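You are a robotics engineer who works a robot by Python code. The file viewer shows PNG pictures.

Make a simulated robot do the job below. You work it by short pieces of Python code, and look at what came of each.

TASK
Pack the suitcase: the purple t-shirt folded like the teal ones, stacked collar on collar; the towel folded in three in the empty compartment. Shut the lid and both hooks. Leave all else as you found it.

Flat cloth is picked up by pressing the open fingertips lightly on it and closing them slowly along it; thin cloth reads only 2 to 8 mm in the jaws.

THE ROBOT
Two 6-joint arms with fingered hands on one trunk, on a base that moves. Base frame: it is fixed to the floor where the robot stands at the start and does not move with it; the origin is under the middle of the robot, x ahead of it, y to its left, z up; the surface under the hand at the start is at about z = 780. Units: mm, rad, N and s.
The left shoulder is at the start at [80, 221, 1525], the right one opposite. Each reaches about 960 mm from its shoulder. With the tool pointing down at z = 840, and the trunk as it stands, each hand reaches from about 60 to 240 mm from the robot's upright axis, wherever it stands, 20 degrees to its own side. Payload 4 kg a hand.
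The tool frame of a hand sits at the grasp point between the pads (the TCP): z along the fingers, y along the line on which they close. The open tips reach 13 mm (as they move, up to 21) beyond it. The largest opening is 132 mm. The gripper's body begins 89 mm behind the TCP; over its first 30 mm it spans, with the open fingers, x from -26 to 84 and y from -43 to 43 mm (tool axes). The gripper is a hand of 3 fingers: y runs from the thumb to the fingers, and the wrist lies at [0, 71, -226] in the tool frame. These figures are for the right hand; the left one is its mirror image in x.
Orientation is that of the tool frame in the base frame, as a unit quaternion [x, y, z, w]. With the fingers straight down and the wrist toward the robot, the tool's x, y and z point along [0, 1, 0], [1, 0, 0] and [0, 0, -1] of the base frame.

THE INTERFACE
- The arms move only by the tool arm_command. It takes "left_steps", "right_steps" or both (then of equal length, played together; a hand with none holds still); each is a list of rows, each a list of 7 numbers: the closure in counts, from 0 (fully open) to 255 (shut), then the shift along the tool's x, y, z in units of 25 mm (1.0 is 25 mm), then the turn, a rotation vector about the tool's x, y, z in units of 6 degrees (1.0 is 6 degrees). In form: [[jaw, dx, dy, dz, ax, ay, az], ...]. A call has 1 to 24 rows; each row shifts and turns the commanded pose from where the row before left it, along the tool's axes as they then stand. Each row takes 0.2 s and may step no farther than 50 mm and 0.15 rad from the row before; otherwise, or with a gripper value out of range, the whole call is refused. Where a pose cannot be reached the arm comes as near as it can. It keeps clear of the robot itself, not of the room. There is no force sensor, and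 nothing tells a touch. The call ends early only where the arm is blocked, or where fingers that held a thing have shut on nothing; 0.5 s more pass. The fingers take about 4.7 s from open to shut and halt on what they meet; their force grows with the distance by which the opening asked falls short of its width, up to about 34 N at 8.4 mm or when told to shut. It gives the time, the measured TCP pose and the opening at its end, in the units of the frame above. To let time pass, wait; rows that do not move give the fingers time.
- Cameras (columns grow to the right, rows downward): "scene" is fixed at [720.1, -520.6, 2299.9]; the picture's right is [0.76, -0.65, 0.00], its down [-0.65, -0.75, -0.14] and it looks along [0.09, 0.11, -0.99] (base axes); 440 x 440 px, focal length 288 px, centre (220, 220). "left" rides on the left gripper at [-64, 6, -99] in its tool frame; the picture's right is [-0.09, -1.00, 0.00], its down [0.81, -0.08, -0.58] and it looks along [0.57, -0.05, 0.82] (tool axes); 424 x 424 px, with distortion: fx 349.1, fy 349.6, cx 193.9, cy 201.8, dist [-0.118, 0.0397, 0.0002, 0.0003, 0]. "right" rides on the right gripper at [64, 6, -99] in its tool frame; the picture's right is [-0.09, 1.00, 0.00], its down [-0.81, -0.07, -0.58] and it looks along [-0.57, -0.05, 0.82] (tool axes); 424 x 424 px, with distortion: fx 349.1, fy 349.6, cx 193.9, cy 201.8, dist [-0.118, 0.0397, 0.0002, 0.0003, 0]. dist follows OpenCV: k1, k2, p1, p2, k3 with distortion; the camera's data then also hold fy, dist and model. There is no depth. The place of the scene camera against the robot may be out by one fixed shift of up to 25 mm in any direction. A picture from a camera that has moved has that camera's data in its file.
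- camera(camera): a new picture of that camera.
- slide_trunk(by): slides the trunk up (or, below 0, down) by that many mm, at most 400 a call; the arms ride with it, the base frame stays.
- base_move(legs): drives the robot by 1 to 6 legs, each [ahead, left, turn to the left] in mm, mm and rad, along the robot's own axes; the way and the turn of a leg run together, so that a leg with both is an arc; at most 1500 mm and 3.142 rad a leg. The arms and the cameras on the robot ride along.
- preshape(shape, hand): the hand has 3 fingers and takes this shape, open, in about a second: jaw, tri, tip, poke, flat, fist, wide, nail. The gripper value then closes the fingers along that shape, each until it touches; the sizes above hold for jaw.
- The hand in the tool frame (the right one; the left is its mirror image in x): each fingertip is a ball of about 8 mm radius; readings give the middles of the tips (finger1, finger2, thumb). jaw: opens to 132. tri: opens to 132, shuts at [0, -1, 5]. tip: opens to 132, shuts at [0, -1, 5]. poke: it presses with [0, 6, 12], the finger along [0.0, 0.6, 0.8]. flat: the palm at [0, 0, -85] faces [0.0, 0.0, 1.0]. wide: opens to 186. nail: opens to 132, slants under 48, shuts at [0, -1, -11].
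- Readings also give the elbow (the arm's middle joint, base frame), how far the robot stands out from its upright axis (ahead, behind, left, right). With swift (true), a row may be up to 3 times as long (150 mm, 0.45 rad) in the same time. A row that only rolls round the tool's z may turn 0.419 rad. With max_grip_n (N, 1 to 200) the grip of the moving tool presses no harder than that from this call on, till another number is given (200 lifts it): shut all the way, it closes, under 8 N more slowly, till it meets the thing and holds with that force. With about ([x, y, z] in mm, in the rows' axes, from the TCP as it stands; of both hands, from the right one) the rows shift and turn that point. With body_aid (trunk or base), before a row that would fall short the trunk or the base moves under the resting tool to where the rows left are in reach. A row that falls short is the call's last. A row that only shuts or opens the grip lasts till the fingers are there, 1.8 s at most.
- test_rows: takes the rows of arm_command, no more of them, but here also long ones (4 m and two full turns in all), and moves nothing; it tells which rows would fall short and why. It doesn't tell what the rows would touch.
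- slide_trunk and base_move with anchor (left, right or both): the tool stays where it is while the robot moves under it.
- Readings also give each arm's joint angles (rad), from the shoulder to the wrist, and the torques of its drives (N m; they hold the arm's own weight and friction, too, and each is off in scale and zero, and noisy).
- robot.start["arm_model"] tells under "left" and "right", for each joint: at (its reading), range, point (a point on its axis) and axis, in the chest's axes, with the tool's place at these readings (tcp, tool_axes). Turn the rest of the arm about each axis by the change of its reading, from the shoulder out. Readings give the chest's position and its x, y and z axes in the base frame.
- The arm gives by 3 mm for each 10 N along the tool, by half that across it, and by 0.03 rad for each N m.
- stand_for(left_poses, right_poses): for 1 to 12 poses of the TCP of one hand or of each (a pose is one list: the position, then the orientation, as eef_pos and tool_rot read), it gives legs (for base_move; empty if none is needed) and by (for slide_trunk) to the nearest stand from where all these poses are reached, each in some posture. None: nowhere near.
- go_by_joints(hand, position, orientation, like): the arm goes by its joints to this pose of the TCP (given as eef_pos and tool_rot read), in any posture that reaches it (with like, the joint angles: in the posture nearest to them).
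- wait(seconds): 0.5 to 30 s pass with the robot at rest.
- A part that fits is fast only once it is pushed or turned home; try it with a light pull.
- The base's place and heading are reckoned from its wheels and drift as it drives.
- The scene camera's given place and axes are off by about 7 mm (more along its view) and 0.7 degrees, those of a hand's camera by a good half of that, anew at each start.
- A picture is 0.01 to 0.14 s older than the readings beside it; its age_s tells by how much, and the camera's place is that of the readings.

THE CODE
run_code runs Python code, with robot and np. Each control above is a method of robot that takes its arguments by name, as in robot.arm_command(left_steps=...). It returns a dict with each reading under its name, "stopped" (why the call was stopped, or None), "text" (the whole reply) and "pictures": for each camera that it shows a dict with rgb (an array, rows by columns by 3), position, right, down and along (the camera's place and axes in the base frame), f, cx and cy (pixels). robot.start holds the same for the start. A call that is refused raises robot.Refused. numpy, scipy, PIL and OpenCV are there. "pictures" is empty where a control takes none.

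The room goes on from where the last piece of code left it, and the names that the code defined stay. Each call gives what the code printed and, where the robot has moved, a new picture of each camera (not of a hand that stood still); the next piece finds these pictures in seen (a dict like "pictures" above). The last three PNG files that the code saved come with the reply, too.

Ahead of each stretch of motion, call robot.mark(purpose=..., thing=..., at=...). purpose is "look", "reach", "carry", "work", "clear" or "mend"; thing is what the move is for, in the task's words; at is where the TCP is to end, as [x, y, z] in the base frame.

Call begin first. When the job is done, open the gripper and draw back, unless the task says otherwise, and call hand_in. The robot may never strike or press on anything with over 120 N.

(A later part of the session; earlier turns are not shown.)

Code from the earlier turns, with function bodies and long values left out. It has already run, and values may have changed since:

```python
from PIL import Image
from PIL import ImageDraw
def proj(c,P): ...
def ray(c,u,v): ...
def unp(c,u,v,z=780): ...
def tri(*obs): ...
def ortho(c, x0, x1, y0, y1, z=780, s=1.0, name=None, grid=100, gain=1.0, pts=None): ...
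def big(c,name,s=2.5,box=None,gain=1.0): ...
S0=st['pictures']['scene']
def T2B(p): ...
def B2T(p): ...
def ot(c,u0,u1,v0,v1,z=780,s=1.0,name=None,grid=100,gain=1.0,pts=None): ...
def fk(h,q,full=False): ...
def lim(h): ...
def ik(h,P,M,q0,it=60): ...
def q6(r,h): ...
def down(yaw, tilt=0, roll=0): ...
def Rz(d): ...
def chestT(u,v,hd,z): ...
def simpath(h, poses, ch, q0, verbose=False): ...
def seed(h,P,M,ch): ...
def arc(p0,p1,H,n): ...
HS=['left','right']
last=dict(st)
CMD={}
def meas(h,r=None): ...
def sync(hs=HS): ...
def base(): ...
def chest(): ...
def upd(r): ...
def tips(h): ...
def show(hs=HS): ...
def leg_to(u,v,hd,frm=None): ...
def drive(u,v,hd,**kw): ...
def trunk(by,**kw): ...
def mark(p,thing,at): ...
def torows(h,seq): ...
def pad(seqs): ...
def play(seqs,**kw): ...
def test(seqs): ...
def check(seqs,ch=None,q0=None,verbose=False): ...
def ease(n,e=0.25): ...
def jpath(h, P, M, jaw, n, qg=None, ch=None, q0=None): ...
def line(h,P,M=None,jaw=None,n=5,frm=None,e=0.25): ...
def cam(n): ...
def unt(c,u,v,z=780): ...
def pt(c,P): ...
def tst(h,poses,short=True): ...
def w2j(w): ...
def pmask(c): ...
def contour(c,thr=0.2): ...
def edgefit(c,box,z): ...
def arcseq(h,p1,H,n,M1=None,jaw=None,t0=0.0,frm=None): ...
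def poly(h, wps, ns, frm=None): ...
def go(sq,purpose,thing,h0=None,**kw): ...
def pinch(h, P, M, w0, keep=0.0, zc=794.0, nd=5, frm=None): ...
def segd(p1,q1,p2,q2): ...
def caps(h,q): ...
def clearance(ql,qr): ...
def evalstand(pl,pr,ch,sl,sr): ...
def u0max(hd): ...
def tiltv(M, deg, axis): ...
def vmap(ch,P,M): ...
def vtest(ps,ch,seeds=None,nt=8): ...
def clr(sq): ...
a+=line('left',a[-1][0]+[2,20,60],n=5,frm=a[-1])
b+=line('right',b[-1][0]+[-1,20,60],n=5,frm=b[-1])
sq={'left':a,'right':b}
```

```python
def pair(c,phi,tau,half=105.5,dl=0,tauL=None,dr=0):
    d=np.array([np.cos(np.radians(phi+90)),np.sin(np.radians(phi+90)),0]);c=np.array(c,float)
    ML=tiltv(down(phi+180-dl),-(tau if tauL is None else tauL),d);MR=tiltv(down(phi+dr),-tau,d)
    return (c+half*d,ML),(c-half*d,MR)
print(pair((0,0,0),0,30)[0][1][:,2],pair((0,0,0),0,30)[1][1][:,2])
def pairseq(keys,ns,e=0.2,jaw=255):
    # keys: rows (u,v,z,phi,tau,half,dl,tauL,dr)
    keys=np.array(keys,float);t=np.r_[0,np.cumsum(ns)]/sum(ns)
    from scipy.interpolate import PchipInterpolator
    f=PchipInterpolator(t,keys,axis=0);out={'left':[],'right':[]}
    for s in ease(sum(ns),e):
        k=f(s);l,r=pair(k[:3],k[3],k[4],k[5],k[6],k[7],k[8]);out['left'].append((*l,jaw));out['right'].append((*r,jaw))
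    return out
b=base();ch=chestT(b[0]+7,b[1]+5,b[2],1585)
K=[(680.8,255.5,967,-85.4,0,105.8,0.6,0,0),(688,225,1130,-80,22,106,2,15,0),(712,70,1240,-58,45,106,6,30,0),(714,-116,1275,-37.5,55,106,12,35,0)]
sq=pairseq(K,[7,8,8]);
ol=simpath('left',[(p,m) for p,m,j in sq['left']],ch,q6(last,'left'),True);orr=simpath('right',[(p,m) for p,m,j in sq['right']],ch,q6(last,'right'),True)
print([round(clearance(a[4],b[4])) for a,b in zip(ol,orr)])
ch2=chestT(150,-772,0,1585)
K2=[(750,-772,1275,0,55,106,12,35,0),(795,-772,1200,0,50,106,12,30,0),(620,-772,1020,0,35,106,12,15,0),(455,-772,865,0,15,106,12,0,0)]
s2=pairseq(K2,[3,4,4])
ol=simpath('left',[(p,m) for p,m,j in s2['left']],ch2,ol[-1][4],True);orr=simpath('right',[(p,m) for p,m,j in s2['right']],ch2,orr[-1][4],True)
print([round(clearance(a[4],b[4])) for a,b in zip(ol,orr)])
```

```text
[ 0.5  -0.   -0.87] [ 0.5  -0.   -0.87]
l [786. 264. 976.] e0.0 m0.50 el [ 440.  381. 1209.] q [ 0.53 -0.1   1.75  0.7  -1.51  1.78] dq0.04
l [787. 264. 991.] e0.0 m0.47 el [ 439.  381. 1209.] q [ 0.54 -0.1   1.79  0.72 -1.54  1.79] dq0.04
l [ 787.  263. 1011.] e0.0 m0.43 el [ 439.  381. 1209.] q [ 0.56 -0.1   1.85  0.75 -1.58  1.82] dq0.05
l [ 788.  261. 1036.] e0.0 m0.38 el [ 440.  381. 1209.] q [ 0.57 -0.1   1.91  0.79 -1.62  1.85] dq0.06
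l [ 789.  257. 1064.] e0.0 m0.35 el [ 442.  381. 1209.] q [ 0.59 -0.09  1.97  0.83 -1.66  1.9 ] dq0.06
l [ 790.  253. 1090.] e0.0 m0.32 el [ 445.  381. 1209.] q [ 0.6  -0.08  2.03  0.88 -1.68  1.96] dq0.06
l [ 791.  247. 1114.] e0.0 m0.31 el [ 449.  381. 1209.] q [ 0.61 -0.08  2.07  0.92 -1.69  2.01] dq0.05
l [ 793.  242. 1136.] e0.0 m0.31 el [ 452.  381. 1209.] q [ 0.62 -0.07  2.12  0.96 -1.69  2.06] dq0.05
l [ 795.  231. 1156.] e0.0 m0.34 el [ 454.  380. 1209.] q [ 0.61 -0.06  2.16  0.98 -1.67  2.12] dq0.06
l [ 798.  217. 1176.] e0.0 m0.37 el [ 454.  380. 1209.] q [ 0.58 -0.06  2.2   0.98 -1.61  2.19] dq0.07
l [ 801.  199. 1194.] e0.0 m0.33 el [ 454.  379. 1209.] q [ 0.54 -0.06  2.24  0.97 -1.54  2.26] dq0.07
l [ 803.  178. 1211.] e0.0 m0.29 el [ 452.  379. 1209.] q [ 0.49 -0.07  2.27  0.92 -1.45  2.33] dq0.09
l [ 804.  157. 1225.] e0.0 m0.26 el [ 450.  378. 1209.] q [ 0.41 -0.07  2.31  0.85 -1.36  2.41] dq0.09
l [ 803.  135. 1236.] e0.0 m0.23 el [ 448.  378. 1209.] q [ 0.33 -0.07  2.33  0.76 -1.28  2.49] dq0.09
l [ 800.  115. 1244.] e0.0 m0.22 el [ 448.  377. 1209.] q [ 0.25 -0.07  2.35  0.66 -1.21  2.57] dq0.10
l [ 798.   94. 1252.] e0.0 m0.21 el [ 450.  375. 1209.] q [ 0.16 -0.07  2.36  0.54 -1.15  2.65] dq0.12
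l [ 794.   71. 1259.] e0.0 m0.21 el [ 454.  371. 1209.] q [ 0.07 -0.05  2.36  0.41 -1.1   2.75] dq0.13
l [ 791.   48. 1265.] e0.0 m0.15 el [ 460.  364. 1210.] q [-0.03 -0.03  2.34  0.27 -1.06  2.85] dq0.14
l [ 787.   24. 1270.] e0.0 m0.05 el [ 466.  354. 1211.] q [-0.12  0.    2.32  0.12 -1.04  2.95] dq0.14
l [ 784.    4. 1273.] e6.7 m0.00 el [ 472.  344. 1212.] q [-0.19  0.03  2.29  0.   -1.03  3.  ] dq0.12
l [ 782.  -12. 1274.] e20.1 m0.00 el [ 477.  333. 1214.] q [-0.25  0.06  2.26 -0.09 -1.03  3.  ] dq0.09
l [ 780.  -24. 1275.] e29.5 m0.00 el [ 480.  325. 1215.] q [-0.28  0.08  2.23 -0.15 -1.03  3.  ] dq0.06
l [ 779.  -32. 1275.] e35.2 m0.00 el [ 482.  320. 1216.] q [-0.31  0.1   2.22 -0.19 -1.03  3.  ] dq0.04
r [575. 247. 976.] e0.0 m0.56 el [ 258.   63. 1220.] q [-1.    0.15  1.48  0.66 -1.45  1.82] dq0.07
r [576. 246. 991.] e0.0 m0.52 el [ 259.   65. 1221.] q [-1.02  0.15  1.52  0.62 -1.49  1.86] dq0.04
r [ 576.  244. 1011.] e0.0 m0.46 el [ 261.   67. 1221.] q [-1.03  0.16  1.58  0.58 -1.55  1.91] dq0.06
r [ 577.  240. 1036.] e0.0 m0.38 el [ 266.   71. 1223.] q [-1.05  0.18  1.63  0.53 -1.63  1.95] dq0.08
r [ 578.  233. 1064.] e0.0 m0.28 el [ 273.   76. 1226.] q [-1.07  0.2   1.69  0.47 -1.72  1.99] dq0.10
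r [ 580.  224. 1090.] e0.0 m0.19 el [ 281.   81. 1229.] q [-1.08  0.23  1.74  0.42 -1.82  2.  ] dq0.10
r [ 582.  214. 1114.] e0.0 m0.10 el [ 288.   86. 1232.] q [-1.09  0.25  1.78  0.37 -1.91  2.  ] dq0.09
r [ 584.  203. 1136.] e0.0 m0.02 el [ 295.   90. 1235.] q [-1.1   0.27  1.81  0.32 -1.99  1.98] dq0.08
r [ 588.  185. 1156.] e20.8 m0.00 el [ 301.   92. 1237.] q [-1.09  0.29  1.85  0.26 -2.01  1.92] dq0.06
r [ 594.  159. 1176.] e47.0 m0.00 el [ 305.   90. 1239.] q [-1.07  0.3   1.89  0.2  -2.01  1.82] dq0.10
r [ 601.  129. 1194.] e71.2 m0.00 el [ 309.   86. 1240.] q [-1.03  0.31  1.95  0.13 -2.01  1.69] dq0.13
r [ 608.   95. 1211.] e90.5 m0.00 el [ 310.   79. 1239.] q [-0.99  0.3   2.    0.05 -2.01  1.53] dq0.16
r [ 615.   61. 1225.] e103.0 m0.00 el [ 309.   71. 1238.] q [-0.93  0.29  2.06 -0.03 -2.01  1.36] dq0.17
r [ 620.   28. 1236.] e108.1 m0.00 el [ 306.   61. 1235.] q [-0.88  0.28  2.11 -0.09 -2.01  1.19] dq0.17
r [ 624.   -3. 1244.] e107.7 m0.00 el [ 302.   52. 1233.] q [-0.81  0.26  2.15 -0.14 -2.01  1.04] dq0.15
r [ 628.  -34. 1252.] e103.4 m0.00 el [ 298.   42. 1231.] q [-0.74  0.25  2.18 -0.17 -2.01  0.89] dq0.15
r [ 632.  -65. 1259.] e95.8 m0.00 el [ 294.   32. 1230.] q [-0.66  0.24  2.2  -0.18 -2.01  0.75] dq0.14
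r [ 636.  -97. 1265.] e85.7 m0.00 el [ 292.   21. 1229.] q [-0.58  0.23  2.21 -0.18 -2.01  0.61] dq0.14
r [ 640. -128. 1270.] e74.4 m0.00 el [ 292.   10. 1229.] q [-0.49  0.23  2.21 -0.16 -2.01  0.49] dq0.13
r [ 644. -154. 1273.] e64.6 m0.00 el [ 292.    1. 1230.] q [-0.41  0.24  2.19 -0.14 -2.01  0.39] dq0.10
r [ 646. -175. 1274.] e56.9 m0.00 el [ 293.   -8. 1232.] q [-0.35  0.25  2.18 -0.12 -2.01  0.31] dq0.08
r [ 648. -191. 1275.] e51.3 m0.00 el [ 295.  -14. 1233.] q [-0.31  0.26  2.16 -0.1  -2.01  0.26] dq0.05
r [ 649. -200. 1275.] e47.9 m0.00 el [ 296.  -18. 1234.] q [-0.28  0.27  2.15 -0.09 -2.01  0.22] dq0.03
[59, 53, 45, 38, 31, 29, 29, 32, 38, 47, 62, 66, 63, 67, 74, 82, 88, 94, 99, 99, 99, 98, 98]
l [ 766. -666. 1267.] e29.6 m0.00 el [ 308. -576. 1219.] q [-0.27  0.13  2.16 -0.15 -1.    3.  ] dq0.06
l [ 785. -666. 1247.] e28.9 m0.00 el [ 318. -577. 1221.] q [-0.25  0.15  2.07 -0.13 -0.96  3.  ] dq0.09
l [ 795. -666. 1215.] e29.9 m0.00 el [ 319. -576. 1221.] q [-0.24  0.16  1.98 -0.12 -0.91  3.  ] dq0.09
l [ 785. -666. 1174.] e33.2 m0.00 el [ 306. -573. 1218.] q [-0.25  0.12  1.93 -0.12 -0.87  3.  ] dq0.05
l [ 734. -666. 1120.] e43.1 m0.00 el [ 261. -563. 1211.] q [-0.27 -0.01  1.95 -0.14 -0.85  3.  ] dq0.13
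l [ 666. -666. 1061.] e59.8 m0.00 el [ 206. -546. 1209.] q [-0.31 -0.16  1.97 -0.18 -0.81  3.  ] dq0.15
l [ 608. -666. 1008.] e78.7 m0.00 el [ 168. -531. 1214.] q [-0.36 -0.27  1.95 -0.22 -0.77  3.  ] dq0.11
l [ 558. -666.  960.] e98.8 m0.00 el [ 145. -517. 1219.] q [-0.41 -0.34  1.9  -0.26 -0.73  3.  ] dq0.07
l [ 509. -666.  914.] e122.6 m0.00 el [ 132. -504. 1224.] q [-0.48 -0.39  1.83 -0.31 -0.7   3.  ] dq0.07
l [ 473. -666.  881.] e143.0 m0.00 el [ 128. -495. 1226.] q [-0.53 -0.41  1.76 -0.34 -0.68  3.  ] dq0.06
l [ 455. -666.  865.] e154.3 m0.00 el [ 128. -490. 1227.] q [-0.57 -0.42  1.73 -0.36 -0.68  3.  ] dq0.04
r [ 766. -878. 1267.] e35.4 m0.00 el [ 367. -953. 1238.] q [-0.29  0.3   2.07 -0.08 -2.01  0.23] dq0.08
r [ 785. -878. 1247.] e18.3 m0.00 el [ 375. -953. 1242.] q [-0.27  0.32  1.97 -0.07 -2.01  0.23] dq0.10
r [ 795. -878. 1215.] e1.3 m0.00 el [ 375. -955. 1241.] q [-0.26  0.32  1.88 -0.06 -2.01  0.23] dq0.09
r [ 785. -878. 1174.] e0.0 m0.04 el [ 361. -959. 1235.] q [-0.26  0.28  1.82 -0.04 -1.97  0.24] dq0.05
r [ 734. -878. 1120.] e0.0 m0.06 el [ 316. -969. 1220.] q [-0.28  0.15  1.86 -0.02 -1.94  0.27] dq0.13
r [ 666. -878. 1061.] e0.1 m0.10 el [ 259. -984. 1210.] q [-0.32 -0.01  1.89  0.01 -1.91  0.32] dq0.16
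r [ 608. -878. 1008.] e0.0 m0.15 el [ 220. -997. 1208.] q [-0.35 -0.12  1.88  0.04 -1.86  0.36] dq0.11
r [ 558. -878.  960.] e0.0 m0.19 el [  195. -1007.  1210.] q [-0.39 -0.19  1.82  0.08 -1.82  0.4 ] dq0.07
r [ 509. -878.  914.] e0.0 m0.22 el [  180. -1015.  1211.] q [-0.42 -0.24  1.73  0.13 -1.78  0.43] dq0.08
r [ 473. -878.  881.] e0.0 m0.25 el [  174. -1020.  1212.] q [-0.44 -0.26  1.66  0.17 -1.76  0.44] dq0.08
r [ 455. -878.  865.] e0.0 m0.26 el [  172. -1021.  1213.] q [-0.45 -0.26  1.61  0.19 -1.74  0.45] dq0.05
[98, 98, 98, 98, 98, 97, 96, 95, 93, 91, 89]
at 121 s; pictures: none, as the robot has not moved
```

```python
def rep(sq,ch,ql,qr,v=False):
    ol=simpath('left',[(p,m) for p,m,j in sq['left']],ch,ql,v);orr=simpath('right',[(p,m) for p,m,j in sq['right']],ch,qr,v)
    print(' L margin',[round(x[1],2) for x in ol]);print(' R margin',[round(x[1],2) for x in orr])
    print(' err',round(max(x[0] for x in ol+orr),1),'q1min',round(min(x[4][1] for x in ol+orr),2),'q2min',round(min(x[4][2] for x in ol+orr),2),'clear',min(round(clearance(a[4],b[4])) for a,b in zip(ol,orr)),'q0',round(ol[-1][4][0],2),round(orr[-1][4][0],2))
    return ol[-1][4],orr[-1][4]
K=[(680.8,255.5,967,-85.4,0,105.8,0.6,0,0),(715,225,1130,-80,32,106,3,12,-3),(790,90,1235,-60,58,106,8,25,-6),(840,-60,1275,-37.5,68,106,12,30,-4)]
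sq=pairseq(K,[7,8,8],e=0.15);ql,qr=rep(sq,ch,q6(last,'left'),q6(last,'right'))
ch2=chestT(70,-895,0,1585)
K2=[(735,-772,1275,0,68,106,12,30,-4),(795,-772,1200,0,56,106,10,22,-2),(620,-772,1020,0,38,106,10,10,0),(455,-772,865,0,18,106,10,0,0)]
s2=pairseq(K2,[3,4,4]);rep(s2,ch2,ql,qr)
print(vtest({h:[(p,m) for p,m,j in s2[h]] for h in HS},ch2,{'left':ql,'right':qr}))
```

```text
L margin [np.float64(0.5), np.float64(0.46), np.float64(0.41), np.float64(0.36), np.float64(0.33), np.float64(0.3), np.float64(0.29), np.float64(0.29), np.float64(0.31), np.float64(0.34), np.float64(0.39), np.float64(0.45), np.float64(0.47), np.float64(0.47), np.float64(0.46), np.float64(0.46), np.float64(0.45), np.float64(0.39), np.float64(0.32), np.float64(0.25), np.float64(0.19), np.float64(0.15), np.float64(0.12)]
 R margin [np.float64(0.56), np.float64(0.51), np.float64(0.44), np.float64(0.35), np.float64(0.25), np.float64(0.17), np.float64(0.1), np.float64(0.04), np.float64(0.0), np.float64(0.0), np.float64(0.0), np.float64(0.0), np.float64(0.0), np.float64(0.0), np.float64(0.0), np.float64(0.02), np.float64(0.06), np.float64(0.1), np.float64(0.15), np.float64(0.19), np.float64(0.22), np.float64(0.24), np.float64(0.25)]
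 err 21.4 q1min -0.1 q2min 1.48 clear 6 q0 0.04 -0.51
 L margin [np.float64(0.13), np.float64(0.12), np.float64(0.11), np.float64(0.12), np.float64(0.13), np.float64(0.14), np.float64(0.17), np.float64(0.2), np.float64(0.24), np.float64(0.28), np.float64(0.3)]
 R margin [np.float64(0.26), np.float64(0.28), np.float64(0.29), np.float64(0.29), np.float64(0.26), np.float64(0.25), np.float64(0.26), np.float64(0.28), np.float64(0.31), np.float64(0.34), np.float64(0.35)]
 err 0.1 q1min -0.31 q2min 1.28 clear 89 q0 0.09 -0.66
every row is in reach
at 121 s; pictures: scene
```

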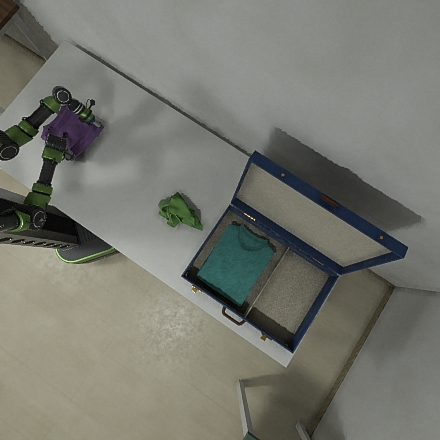

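```python
def lean(seq,amps,phi_of):
    out=[]
    for (p,m,j),a,ax in zip(seq,amps,phi_of): out.append((p,tiltv(m,a,ax),j))
    return out
K=[(680.8,255.5,967,-85.4,0,105.8,0.6,0,0),(715,225,1130,-80,32,106,3,12,-3),(790,90,1235,-60,60,106,8,25,-8),(840,-60,1275,-37.5,68,106,12,30,-4)]
sq=pairseq(K,[7,8,8],e=0.15)
n=len(sq['right']);amps=22*np.sin(np.pi*(np.arange(n)+1)/n)**1.0
axs=[]
for l,r in zip(sq['left'],sq['right']):
    d=l[0]-r[0];d/=np.linalg.norm(d);z=r[1][:,2];ax=np.cross(z,d);axs.append(ax/np.linalg.norm(ax))
sq['right']=lean(sq['right'],amps,axs)
ql,qr=rep(sq,ch,q6(last,'left'),q6(last,'right'))
print(vtest({h:[(p,m) for p,m,j in sq[h][::2]] for h in HS},ch,{h:q6(last,h) for h in HS},nt=2))
```

```text
L margin [np.float64(0.5), np.float64(0.46), np.float64(0.41), np.float64(0.36), np.float64(0.33), np.float64(0.3), np.float64(0.29), np.float64(0.29), np.float64(0.31), np.float64(0.34), np.float64(0.39), np.float64(0.45), np.float64(0.47), np.float64(0.47), np.float64(0.46), np.float64(0.46), np.float64(0.45), np.float64(0.39), np.float64(0.32), np.float64(0.25), np.float64(0.19), np.float64(0.15), np.float64(0.12)]
 R margin [np.float64(0.59), np.float64(0.58), np.float64(0.55), np.float64(0.48), np.float64(0.41), np.float64(0.35), np.float64(0.3), np.float64(0.26), np.float64(0.22), np.float64(0.2), np.float64(0.19), np.float64(0.19), np.float64(0.2), np.float64(0.21), np.float64(0.22), np.float64(0.22), np.float64(0.22), np.float64(0.23), np.float64(0.24), np.float64(0.25), np.float64(0.25), np.float64(0.25), np.float64(0.25)]
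 err 0.2 q1min -0.1 q2min 1.52 clear 16 q0 0.04 -0.51
every row is in reach
at 121 s; pictures: scene
```

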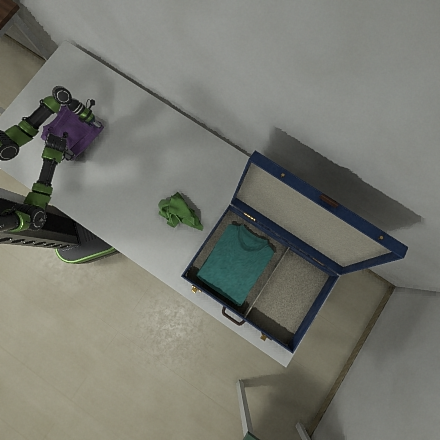

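```python
mark('carry','purple t-shirt',(905,24,1275))
trunk(106)
z0=(CMD['left'][0][2]+CMD['right'][0][2])/2
K=[(680.6,256,z0,-85.4,0,105.6,0.6,0,0),(715,225,1130,-80,32,107,3,12,-3),(790,90,1235,-60,60,108,8,25,-8),(840,-60,1275,-37.5,68,108,12,30,-4)]
sq=pairseq(K,[9,10,10],e=0.2)
n=len(sq['right']);amps=22*np.sin(np.pi*ease(n,0.2))
axs=[]
for l,r in zip(sq['left'],sq['right']):
    d=l[0]-r[0];d/=np.linalg.norm(d);z=r[1][:,2];ax=np.cross(z,d);axs.append(ax/np.linalg.norm(ax))
sq['right']=lean(sq['right'],amps,axs)
check(sq);clr(sq)
if go(sq,'carry','purple t-shirt'):
    S=cam('scene');big(S,'o.png',5,box=(40,40,260,260),gain=1.4)
    big(cam('right'),'a.png',2,gain=2);big(cam('left'),'b.png',2,gain=2)
```

```text
left n 29 err 0.2 margin 0.14 elbow z 1205 maxdq 0.07 step 23 mm 0.047 rad qend [ 0.06  0.29  2.02  0.22 -1.11  2.86]
right n 29 err 0.1 margin 0.18 elbow z 1217 maxdq 0.11 step 29 mm 0.086 rad qend [-0.51  0.38  1.84 -0.2  -1.77  0.48]
arm clearance 13
t 130.2 base [238.05 248.97 -37.52] chest z 1580.6
left P [ 906.12   24.51 1276.5 ] cmd-P [-0.37  1.17 -1.5 ] z [ 0.4  -0.3  -0.87] yaw 128.6 w 16.0 jaw 255
   tips [[-12.4, 10.8, 2.2], [11.7, 11.0, 2.3], [-0.1, -9.1, 0.4]] q [ 0.05  0.28  2.05  0.21 -1.13  2.87] tq [ 1.16 16.86  8.33 -0.09  1.18 -0.17]
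right P [ 775.08 -144.63 1276.6 ] cmd-P [-0.82 -1.05 -1.6 ] z [ 0.74 -0.57 -0.37] yaw -48.4 w 14.2 jaw 255
   tips [[11.4, 11.5, 4.3], [-11.5, 11.4, 3.8], [-0.1, -7.6, -1.4]] q [-0.52  0.37  1.87 -0.2  -1.78  0.48] tq [ 0.34 15.14  6.65 -0.56  0.84 -0.03]
at 131 s; pictures: scene, right, left, o.png, a.png, b.png
```

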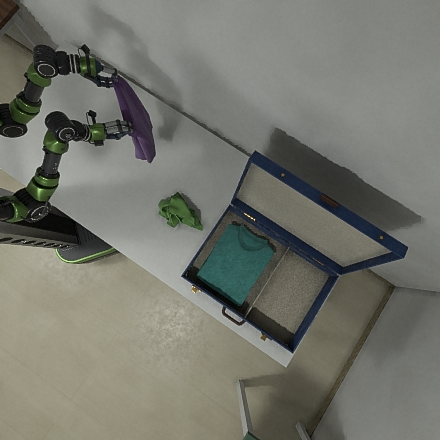

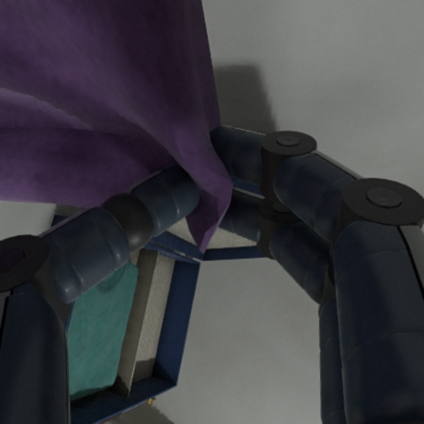

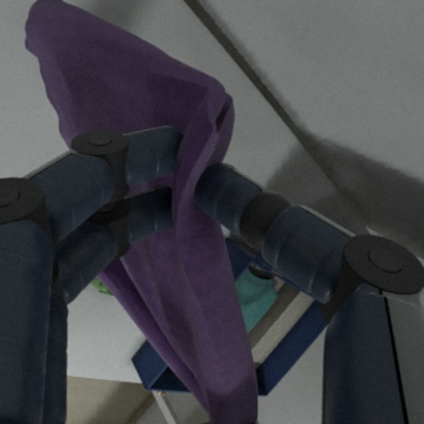

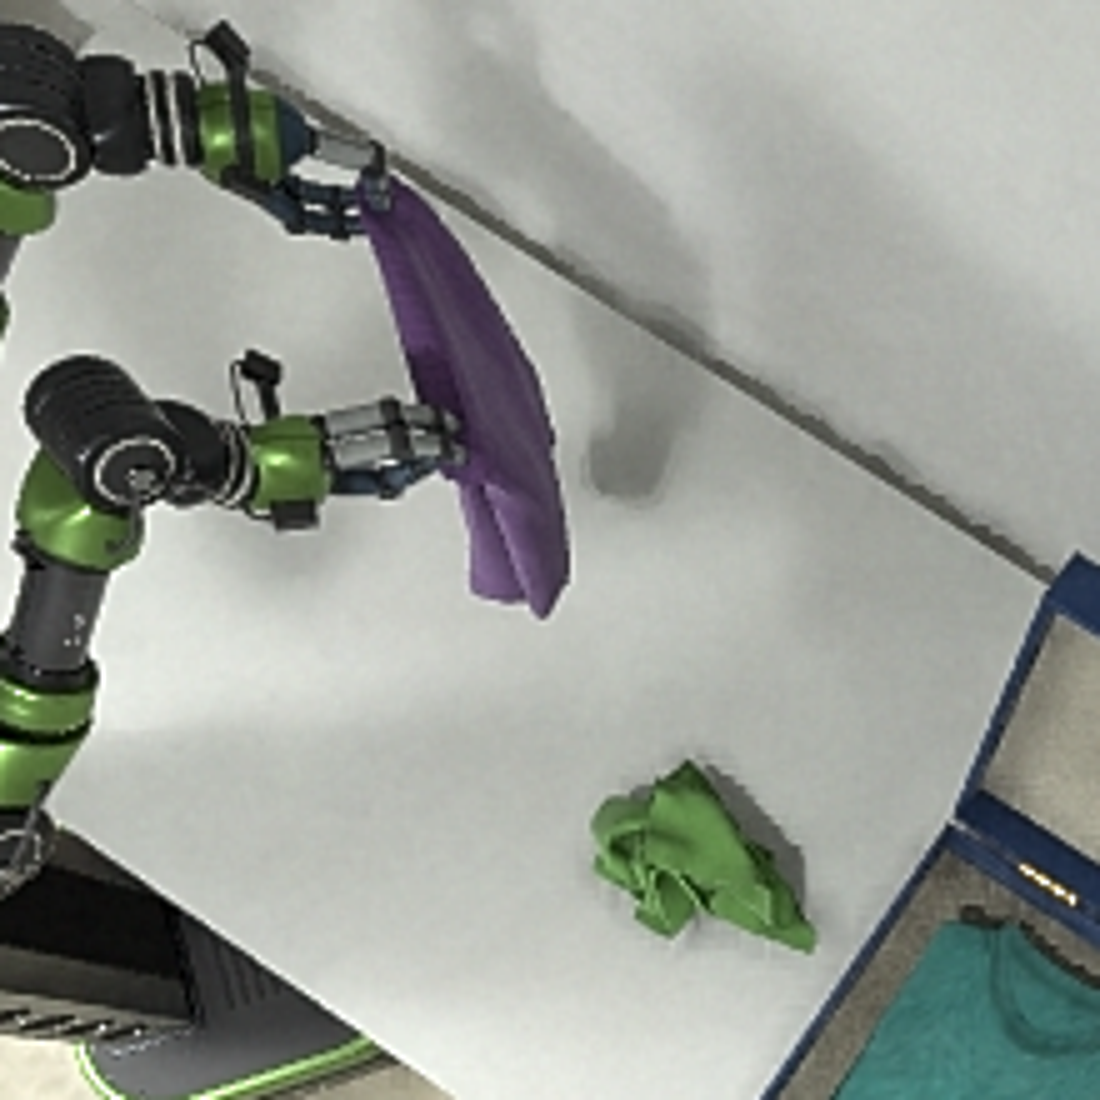

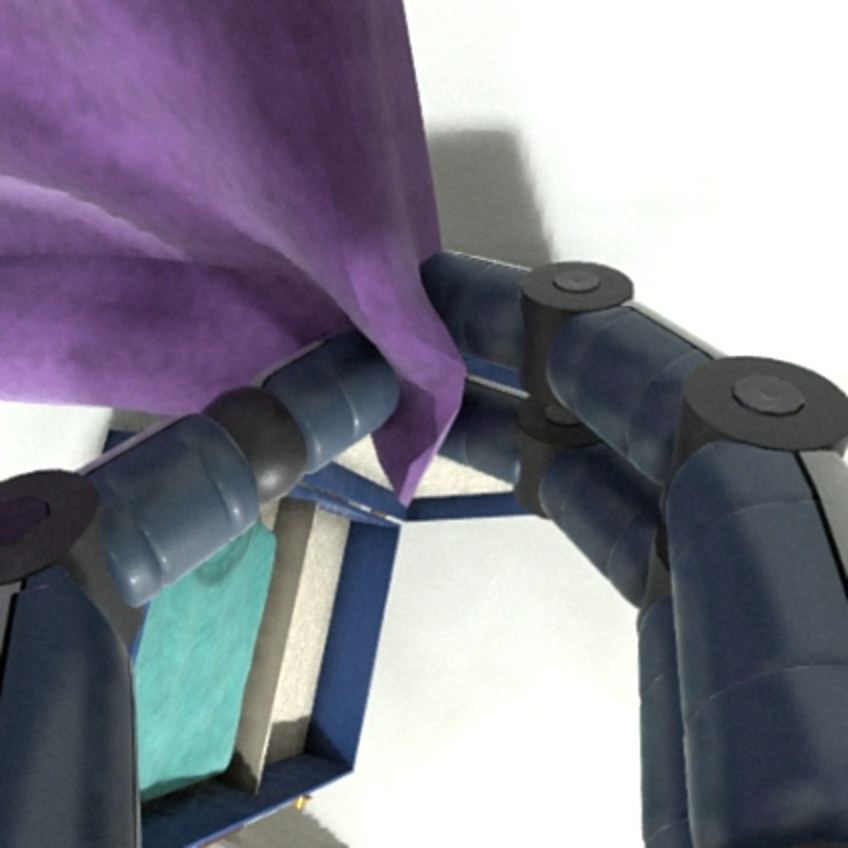

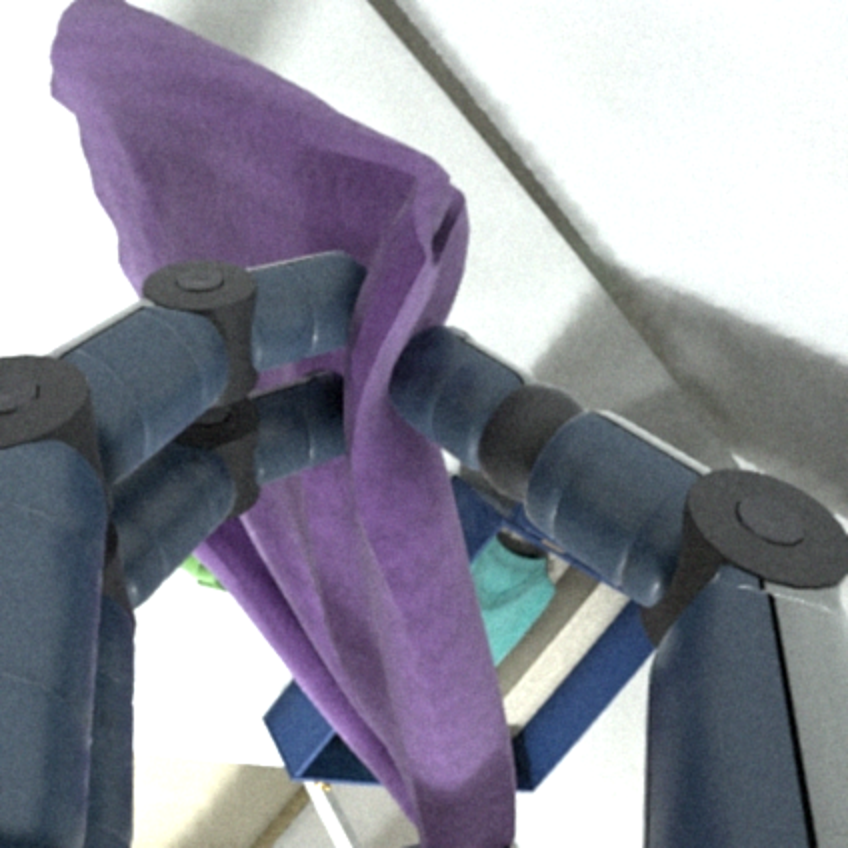

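```python
Rc=cam('right');Lc=cam('left')
def sc(c,off=(6,-15,0)):
    c=dict(c);c['position']=np.array(c['position'])+T2B(off);return c
Sc=sc(S0)
def T3(*o): p,e=tri(*o);return B2T(p).round(1),e
print('FR',T3((Sc,292.9,352.7),(Rc,176.5,385.5),(Lc,265.5,395.5)))
print('FL',T3((Sc,180.7,276.1),(Lc,146,390)))
print('BR',T3((Sc,339.1,275.5),(Rc,199,262)))
print('teal shR',T3((Sc,273.7,251.9),(Rc,137,268),(Lc,277,295)))
print('teal nearR',T3((Sc,241.5,303.5),(Rc,114,383)))
big(Rc,'a.png',5,box=(50,220,230,424),gain=1.6);big(Lc,'b.png',5,box=(120,220,340,424),gain=1.6)
ot(Sc,300,900,-1300,-500,835,1.8,'o.png',grid=50,gain=1.5)
```

```text
FR (array([  403.4, -1224.7,   877.4]), [2.5, 6.6, 5.1])
FL (array([ 401.4, -588.2,  886.9]), [0.8, 0.8])
BR (array([  830.5, -1225.7,   867.6]), [4.3, 4.3])
teal shR (array([ 759.5, -906.7,  815. ]), [0.4, 4.9, 5.2])
teal nearR (array([ 448.7, -910.1,  814.9]), [4.1, 4.1])
at 131 s; pictures: a.png, b.png, o.png
```

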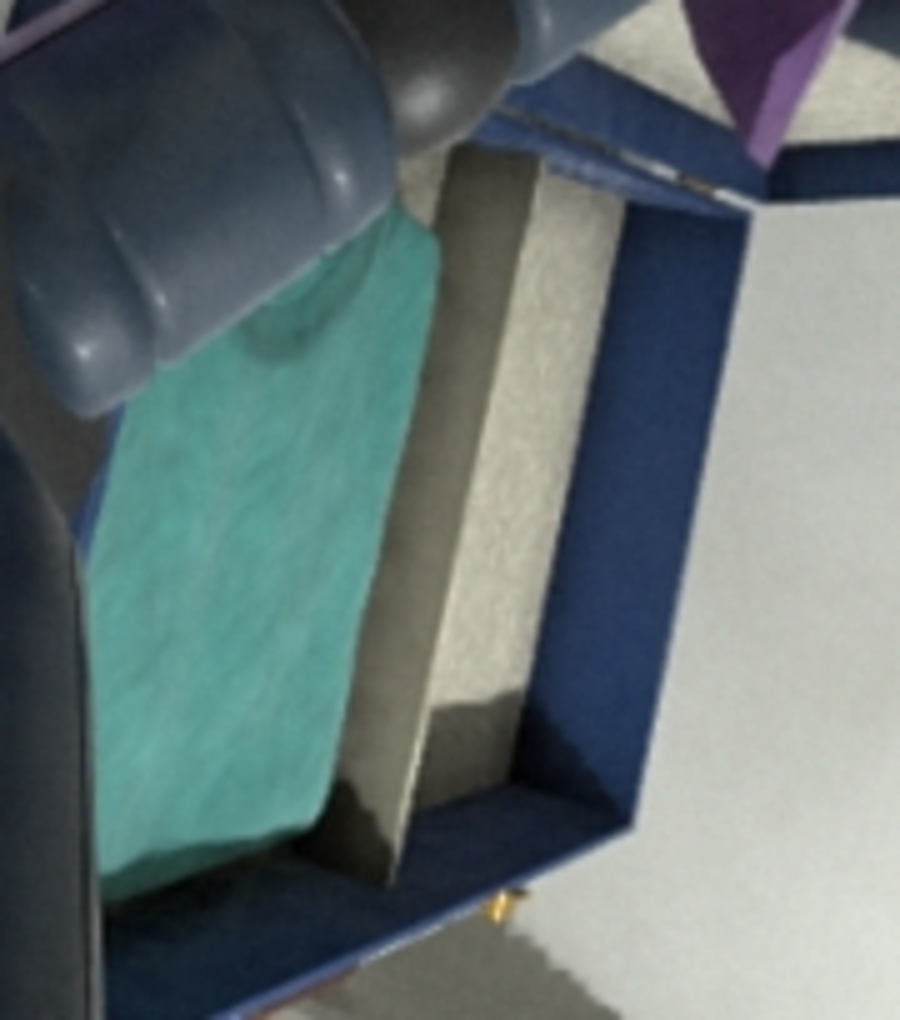

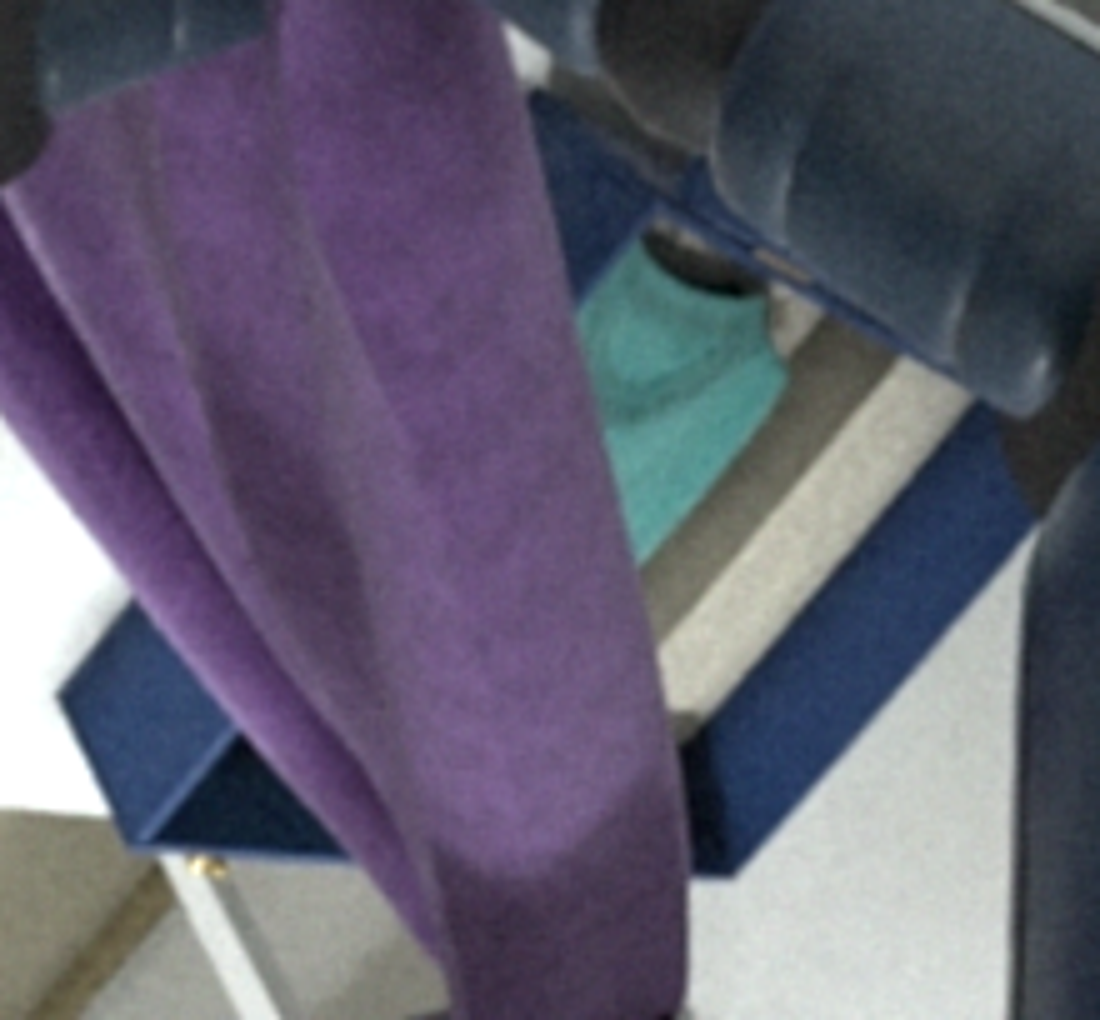

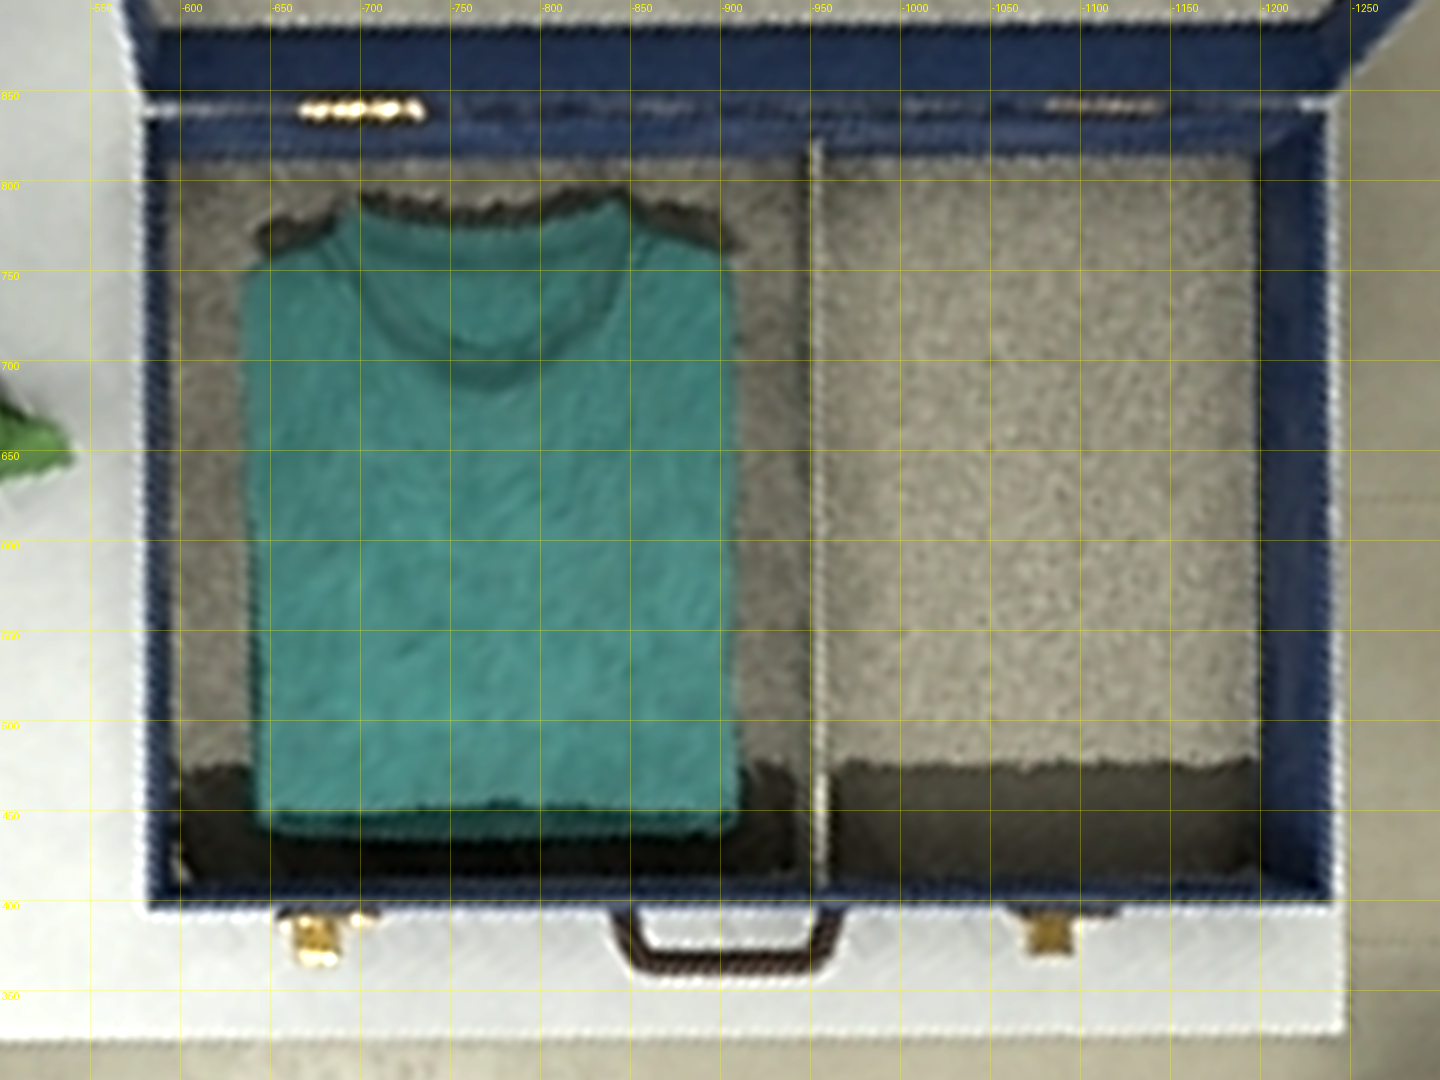

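```python
mark('carry','purple t-shirt',(736,-666,1275))
drive(70,-895,0);show()
S=cam('scene');big(S,'o.png',4.5,box=(130,130,400,390),gain=1.4)
big(cam('right'),'a.png',2,gain=2);big(cam('left'),'b.png',2,gain=2)
```

```text
t 137.0 base [  68.45 -901.33    1.21] chest z 1580.6
left P [ 732.77 -656.42 1276.4 ] cmd-P [0. 0. 0.] z [ 0.5   0.01 -0.87] yaw 166.9 w 14.8 jaw 255
   tips [[-12.4, 10.8, 2.2], [11.2, 10.1, 2.5], [0.0, -8.1, -1.0]] q [ 0.05  0.28  2.05  0.21 -1.13  2.87] tq [ 1.3  16.95  8.09 -0.19  1.16 -0.16]
right P [ 734.95 -870.48 1276.6 ] cmd-P [0. 0. 0.] z [ 0.93  0.01 -0.37] yaw -10.2 w 13.9 jaw 255
   tips [[12.2, 10.9, 4.6], [-11.5, 11.4, 3.8], [-0.1, -7.6, -1.4]] q [-0.52  0.37  1.87 -0.21 -1.78  0.48] tq [ 0.59 14.85  6.73 -0.44  0.78 -0.07]
at 138 s; pictures: scene, right, left, o.png, a.png, b.png
```

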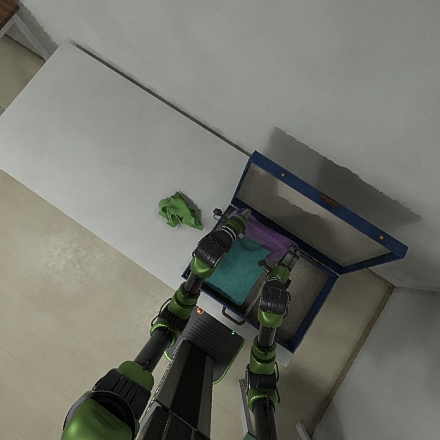

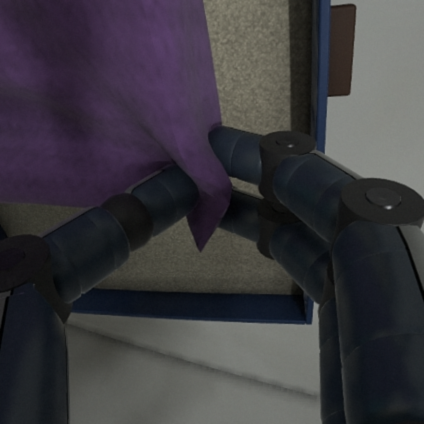

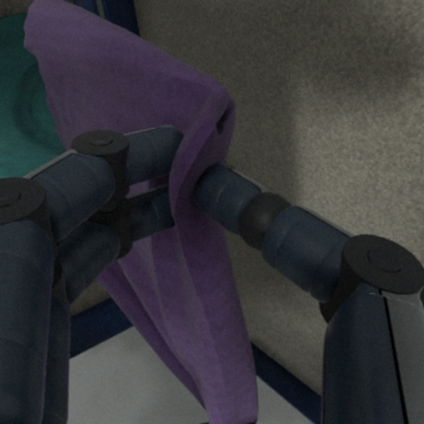

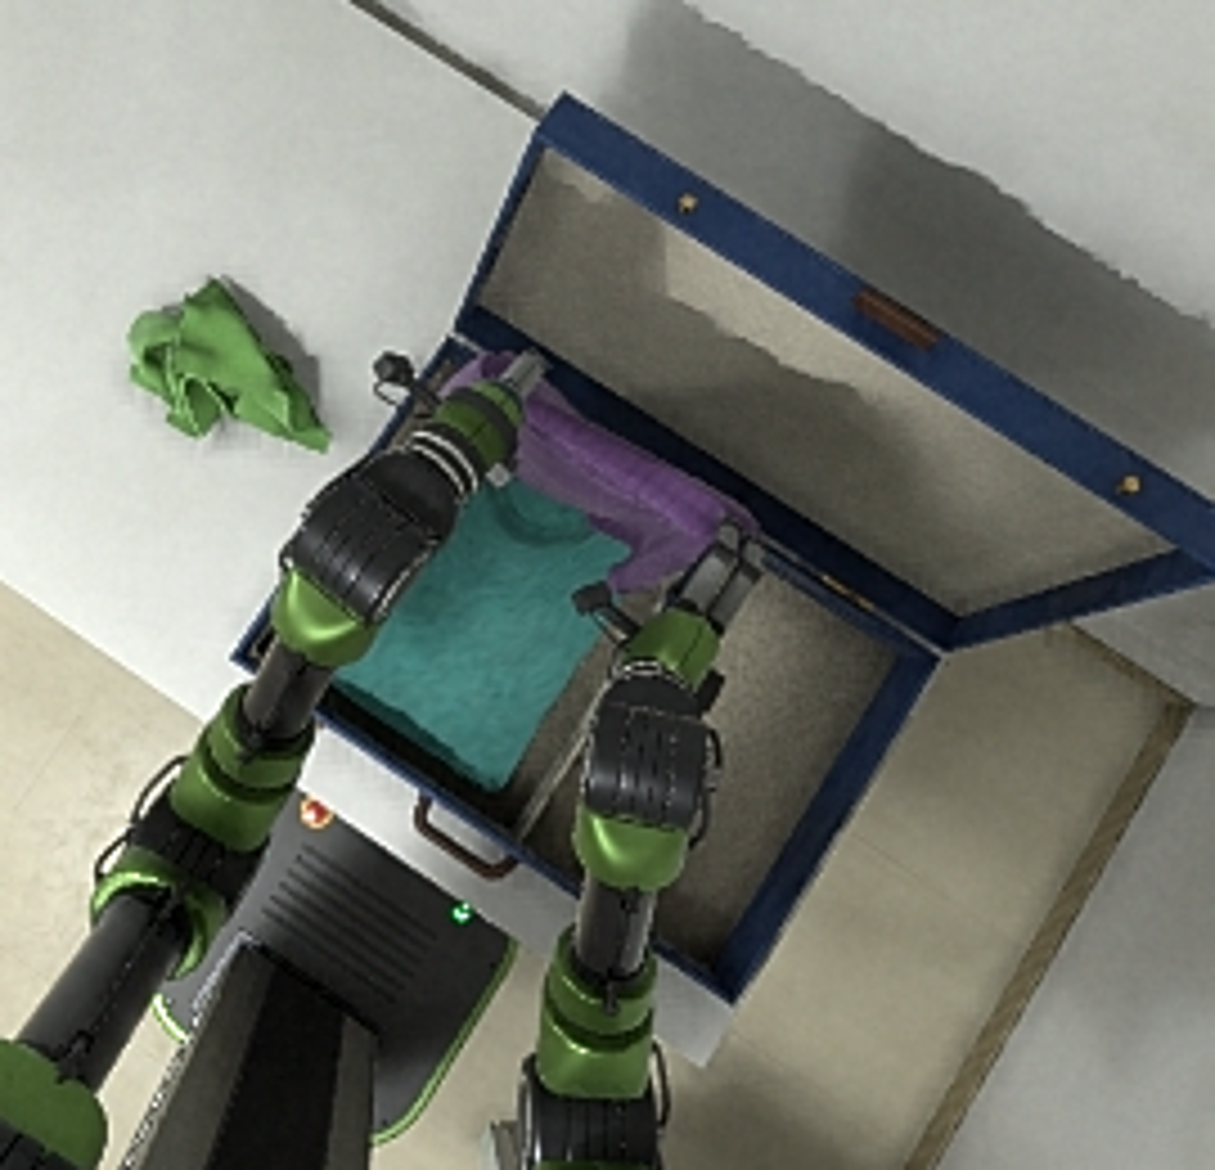

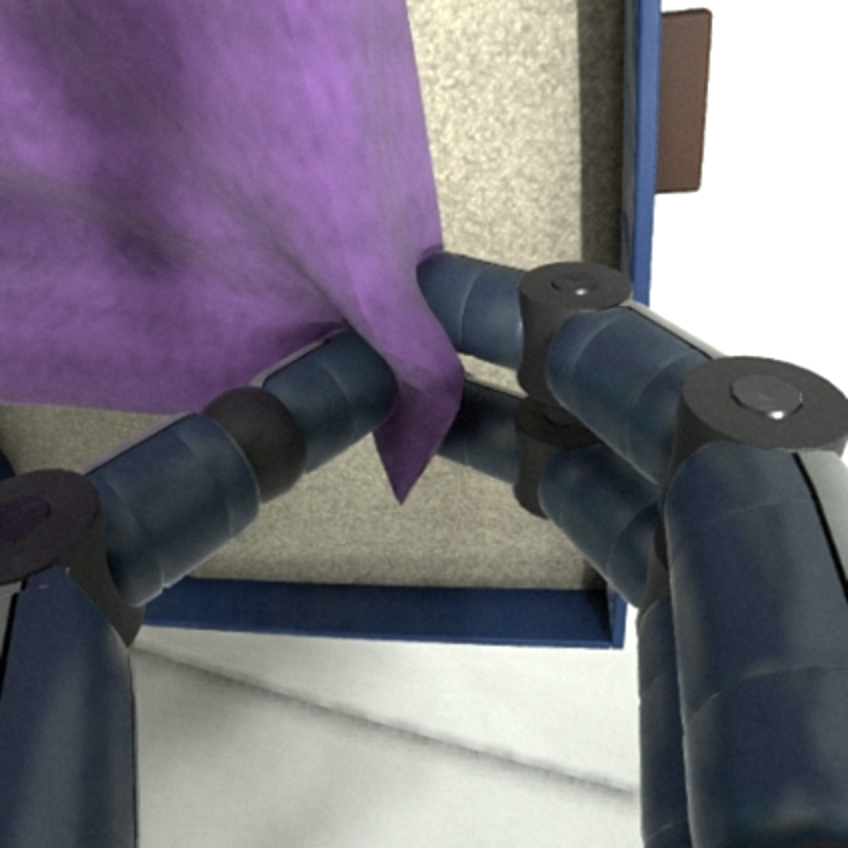

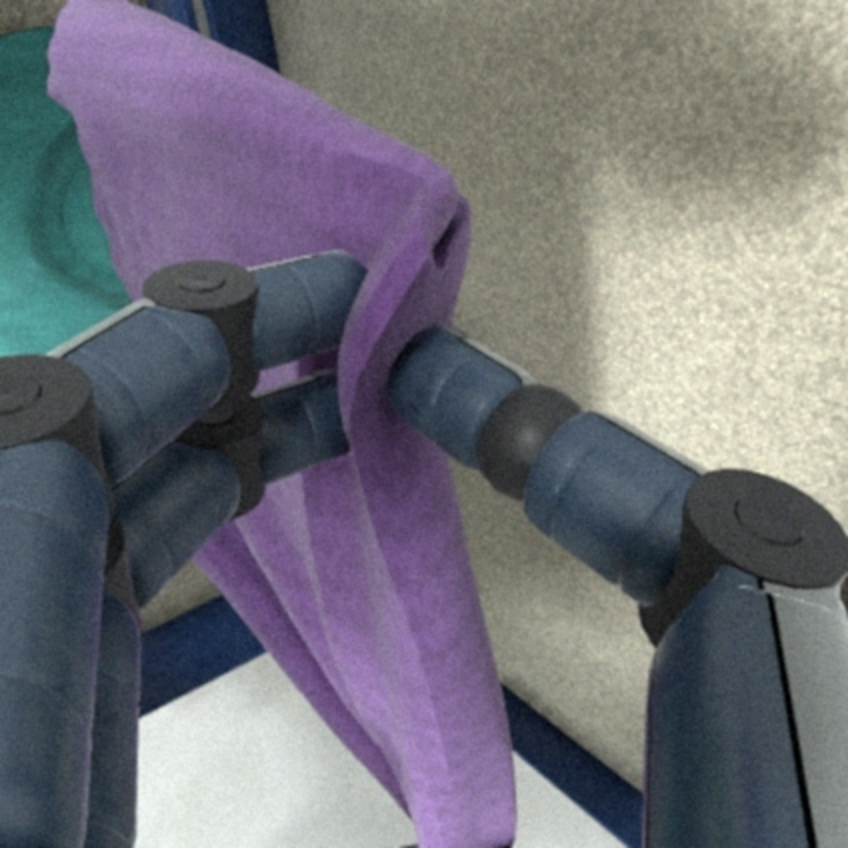

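```python
S=cam('scene');Lc=cam('left');Rc=cam('right');Sc=sc(S)
def overlay(c,P,name,box,s=6,gain=1.5):
    I=Image.fromarray(np.clip(c['rgb']*float(gain),0,255).astype(np.uint8)).crop(box);I=I.resize((I.width*s,I.height*s),Image.BICUBIC);D=ImageDraw.Draw(I)
    for p in P:
        u,v=pt(c,p);u=(u+.5-box[0])*s;v=(v+.5-box[1])*s;D.ellipse([u-4,v-4,u+4,v+4],outline=(255,0,0),width=2)
    I.save(name)
overlay(Sc,list(tips('left'))+list(tips('right'))+[B2T(Lc['position']),B2T(Rc['position'])],'a.png',(195,185,325,295),9)
ot(Lc,550,900,-950,-550,820,2.5,'b.png',grid=50,gain=1.8)
ot(sc(S0),550,900,-950,-550,820,2.5,'c.png',grid=50,gain=1.5)
print('lid tip R',T3((sc(S0),170+1167/5-.5,140+589/5-.5),(Rc,312,324)))
```

```text
lid tip R (array([  933.1, -1213.3,  1304.4]), [5.6, 5.6])
at 138 s; pictures: a.png, b.png, c.png
```

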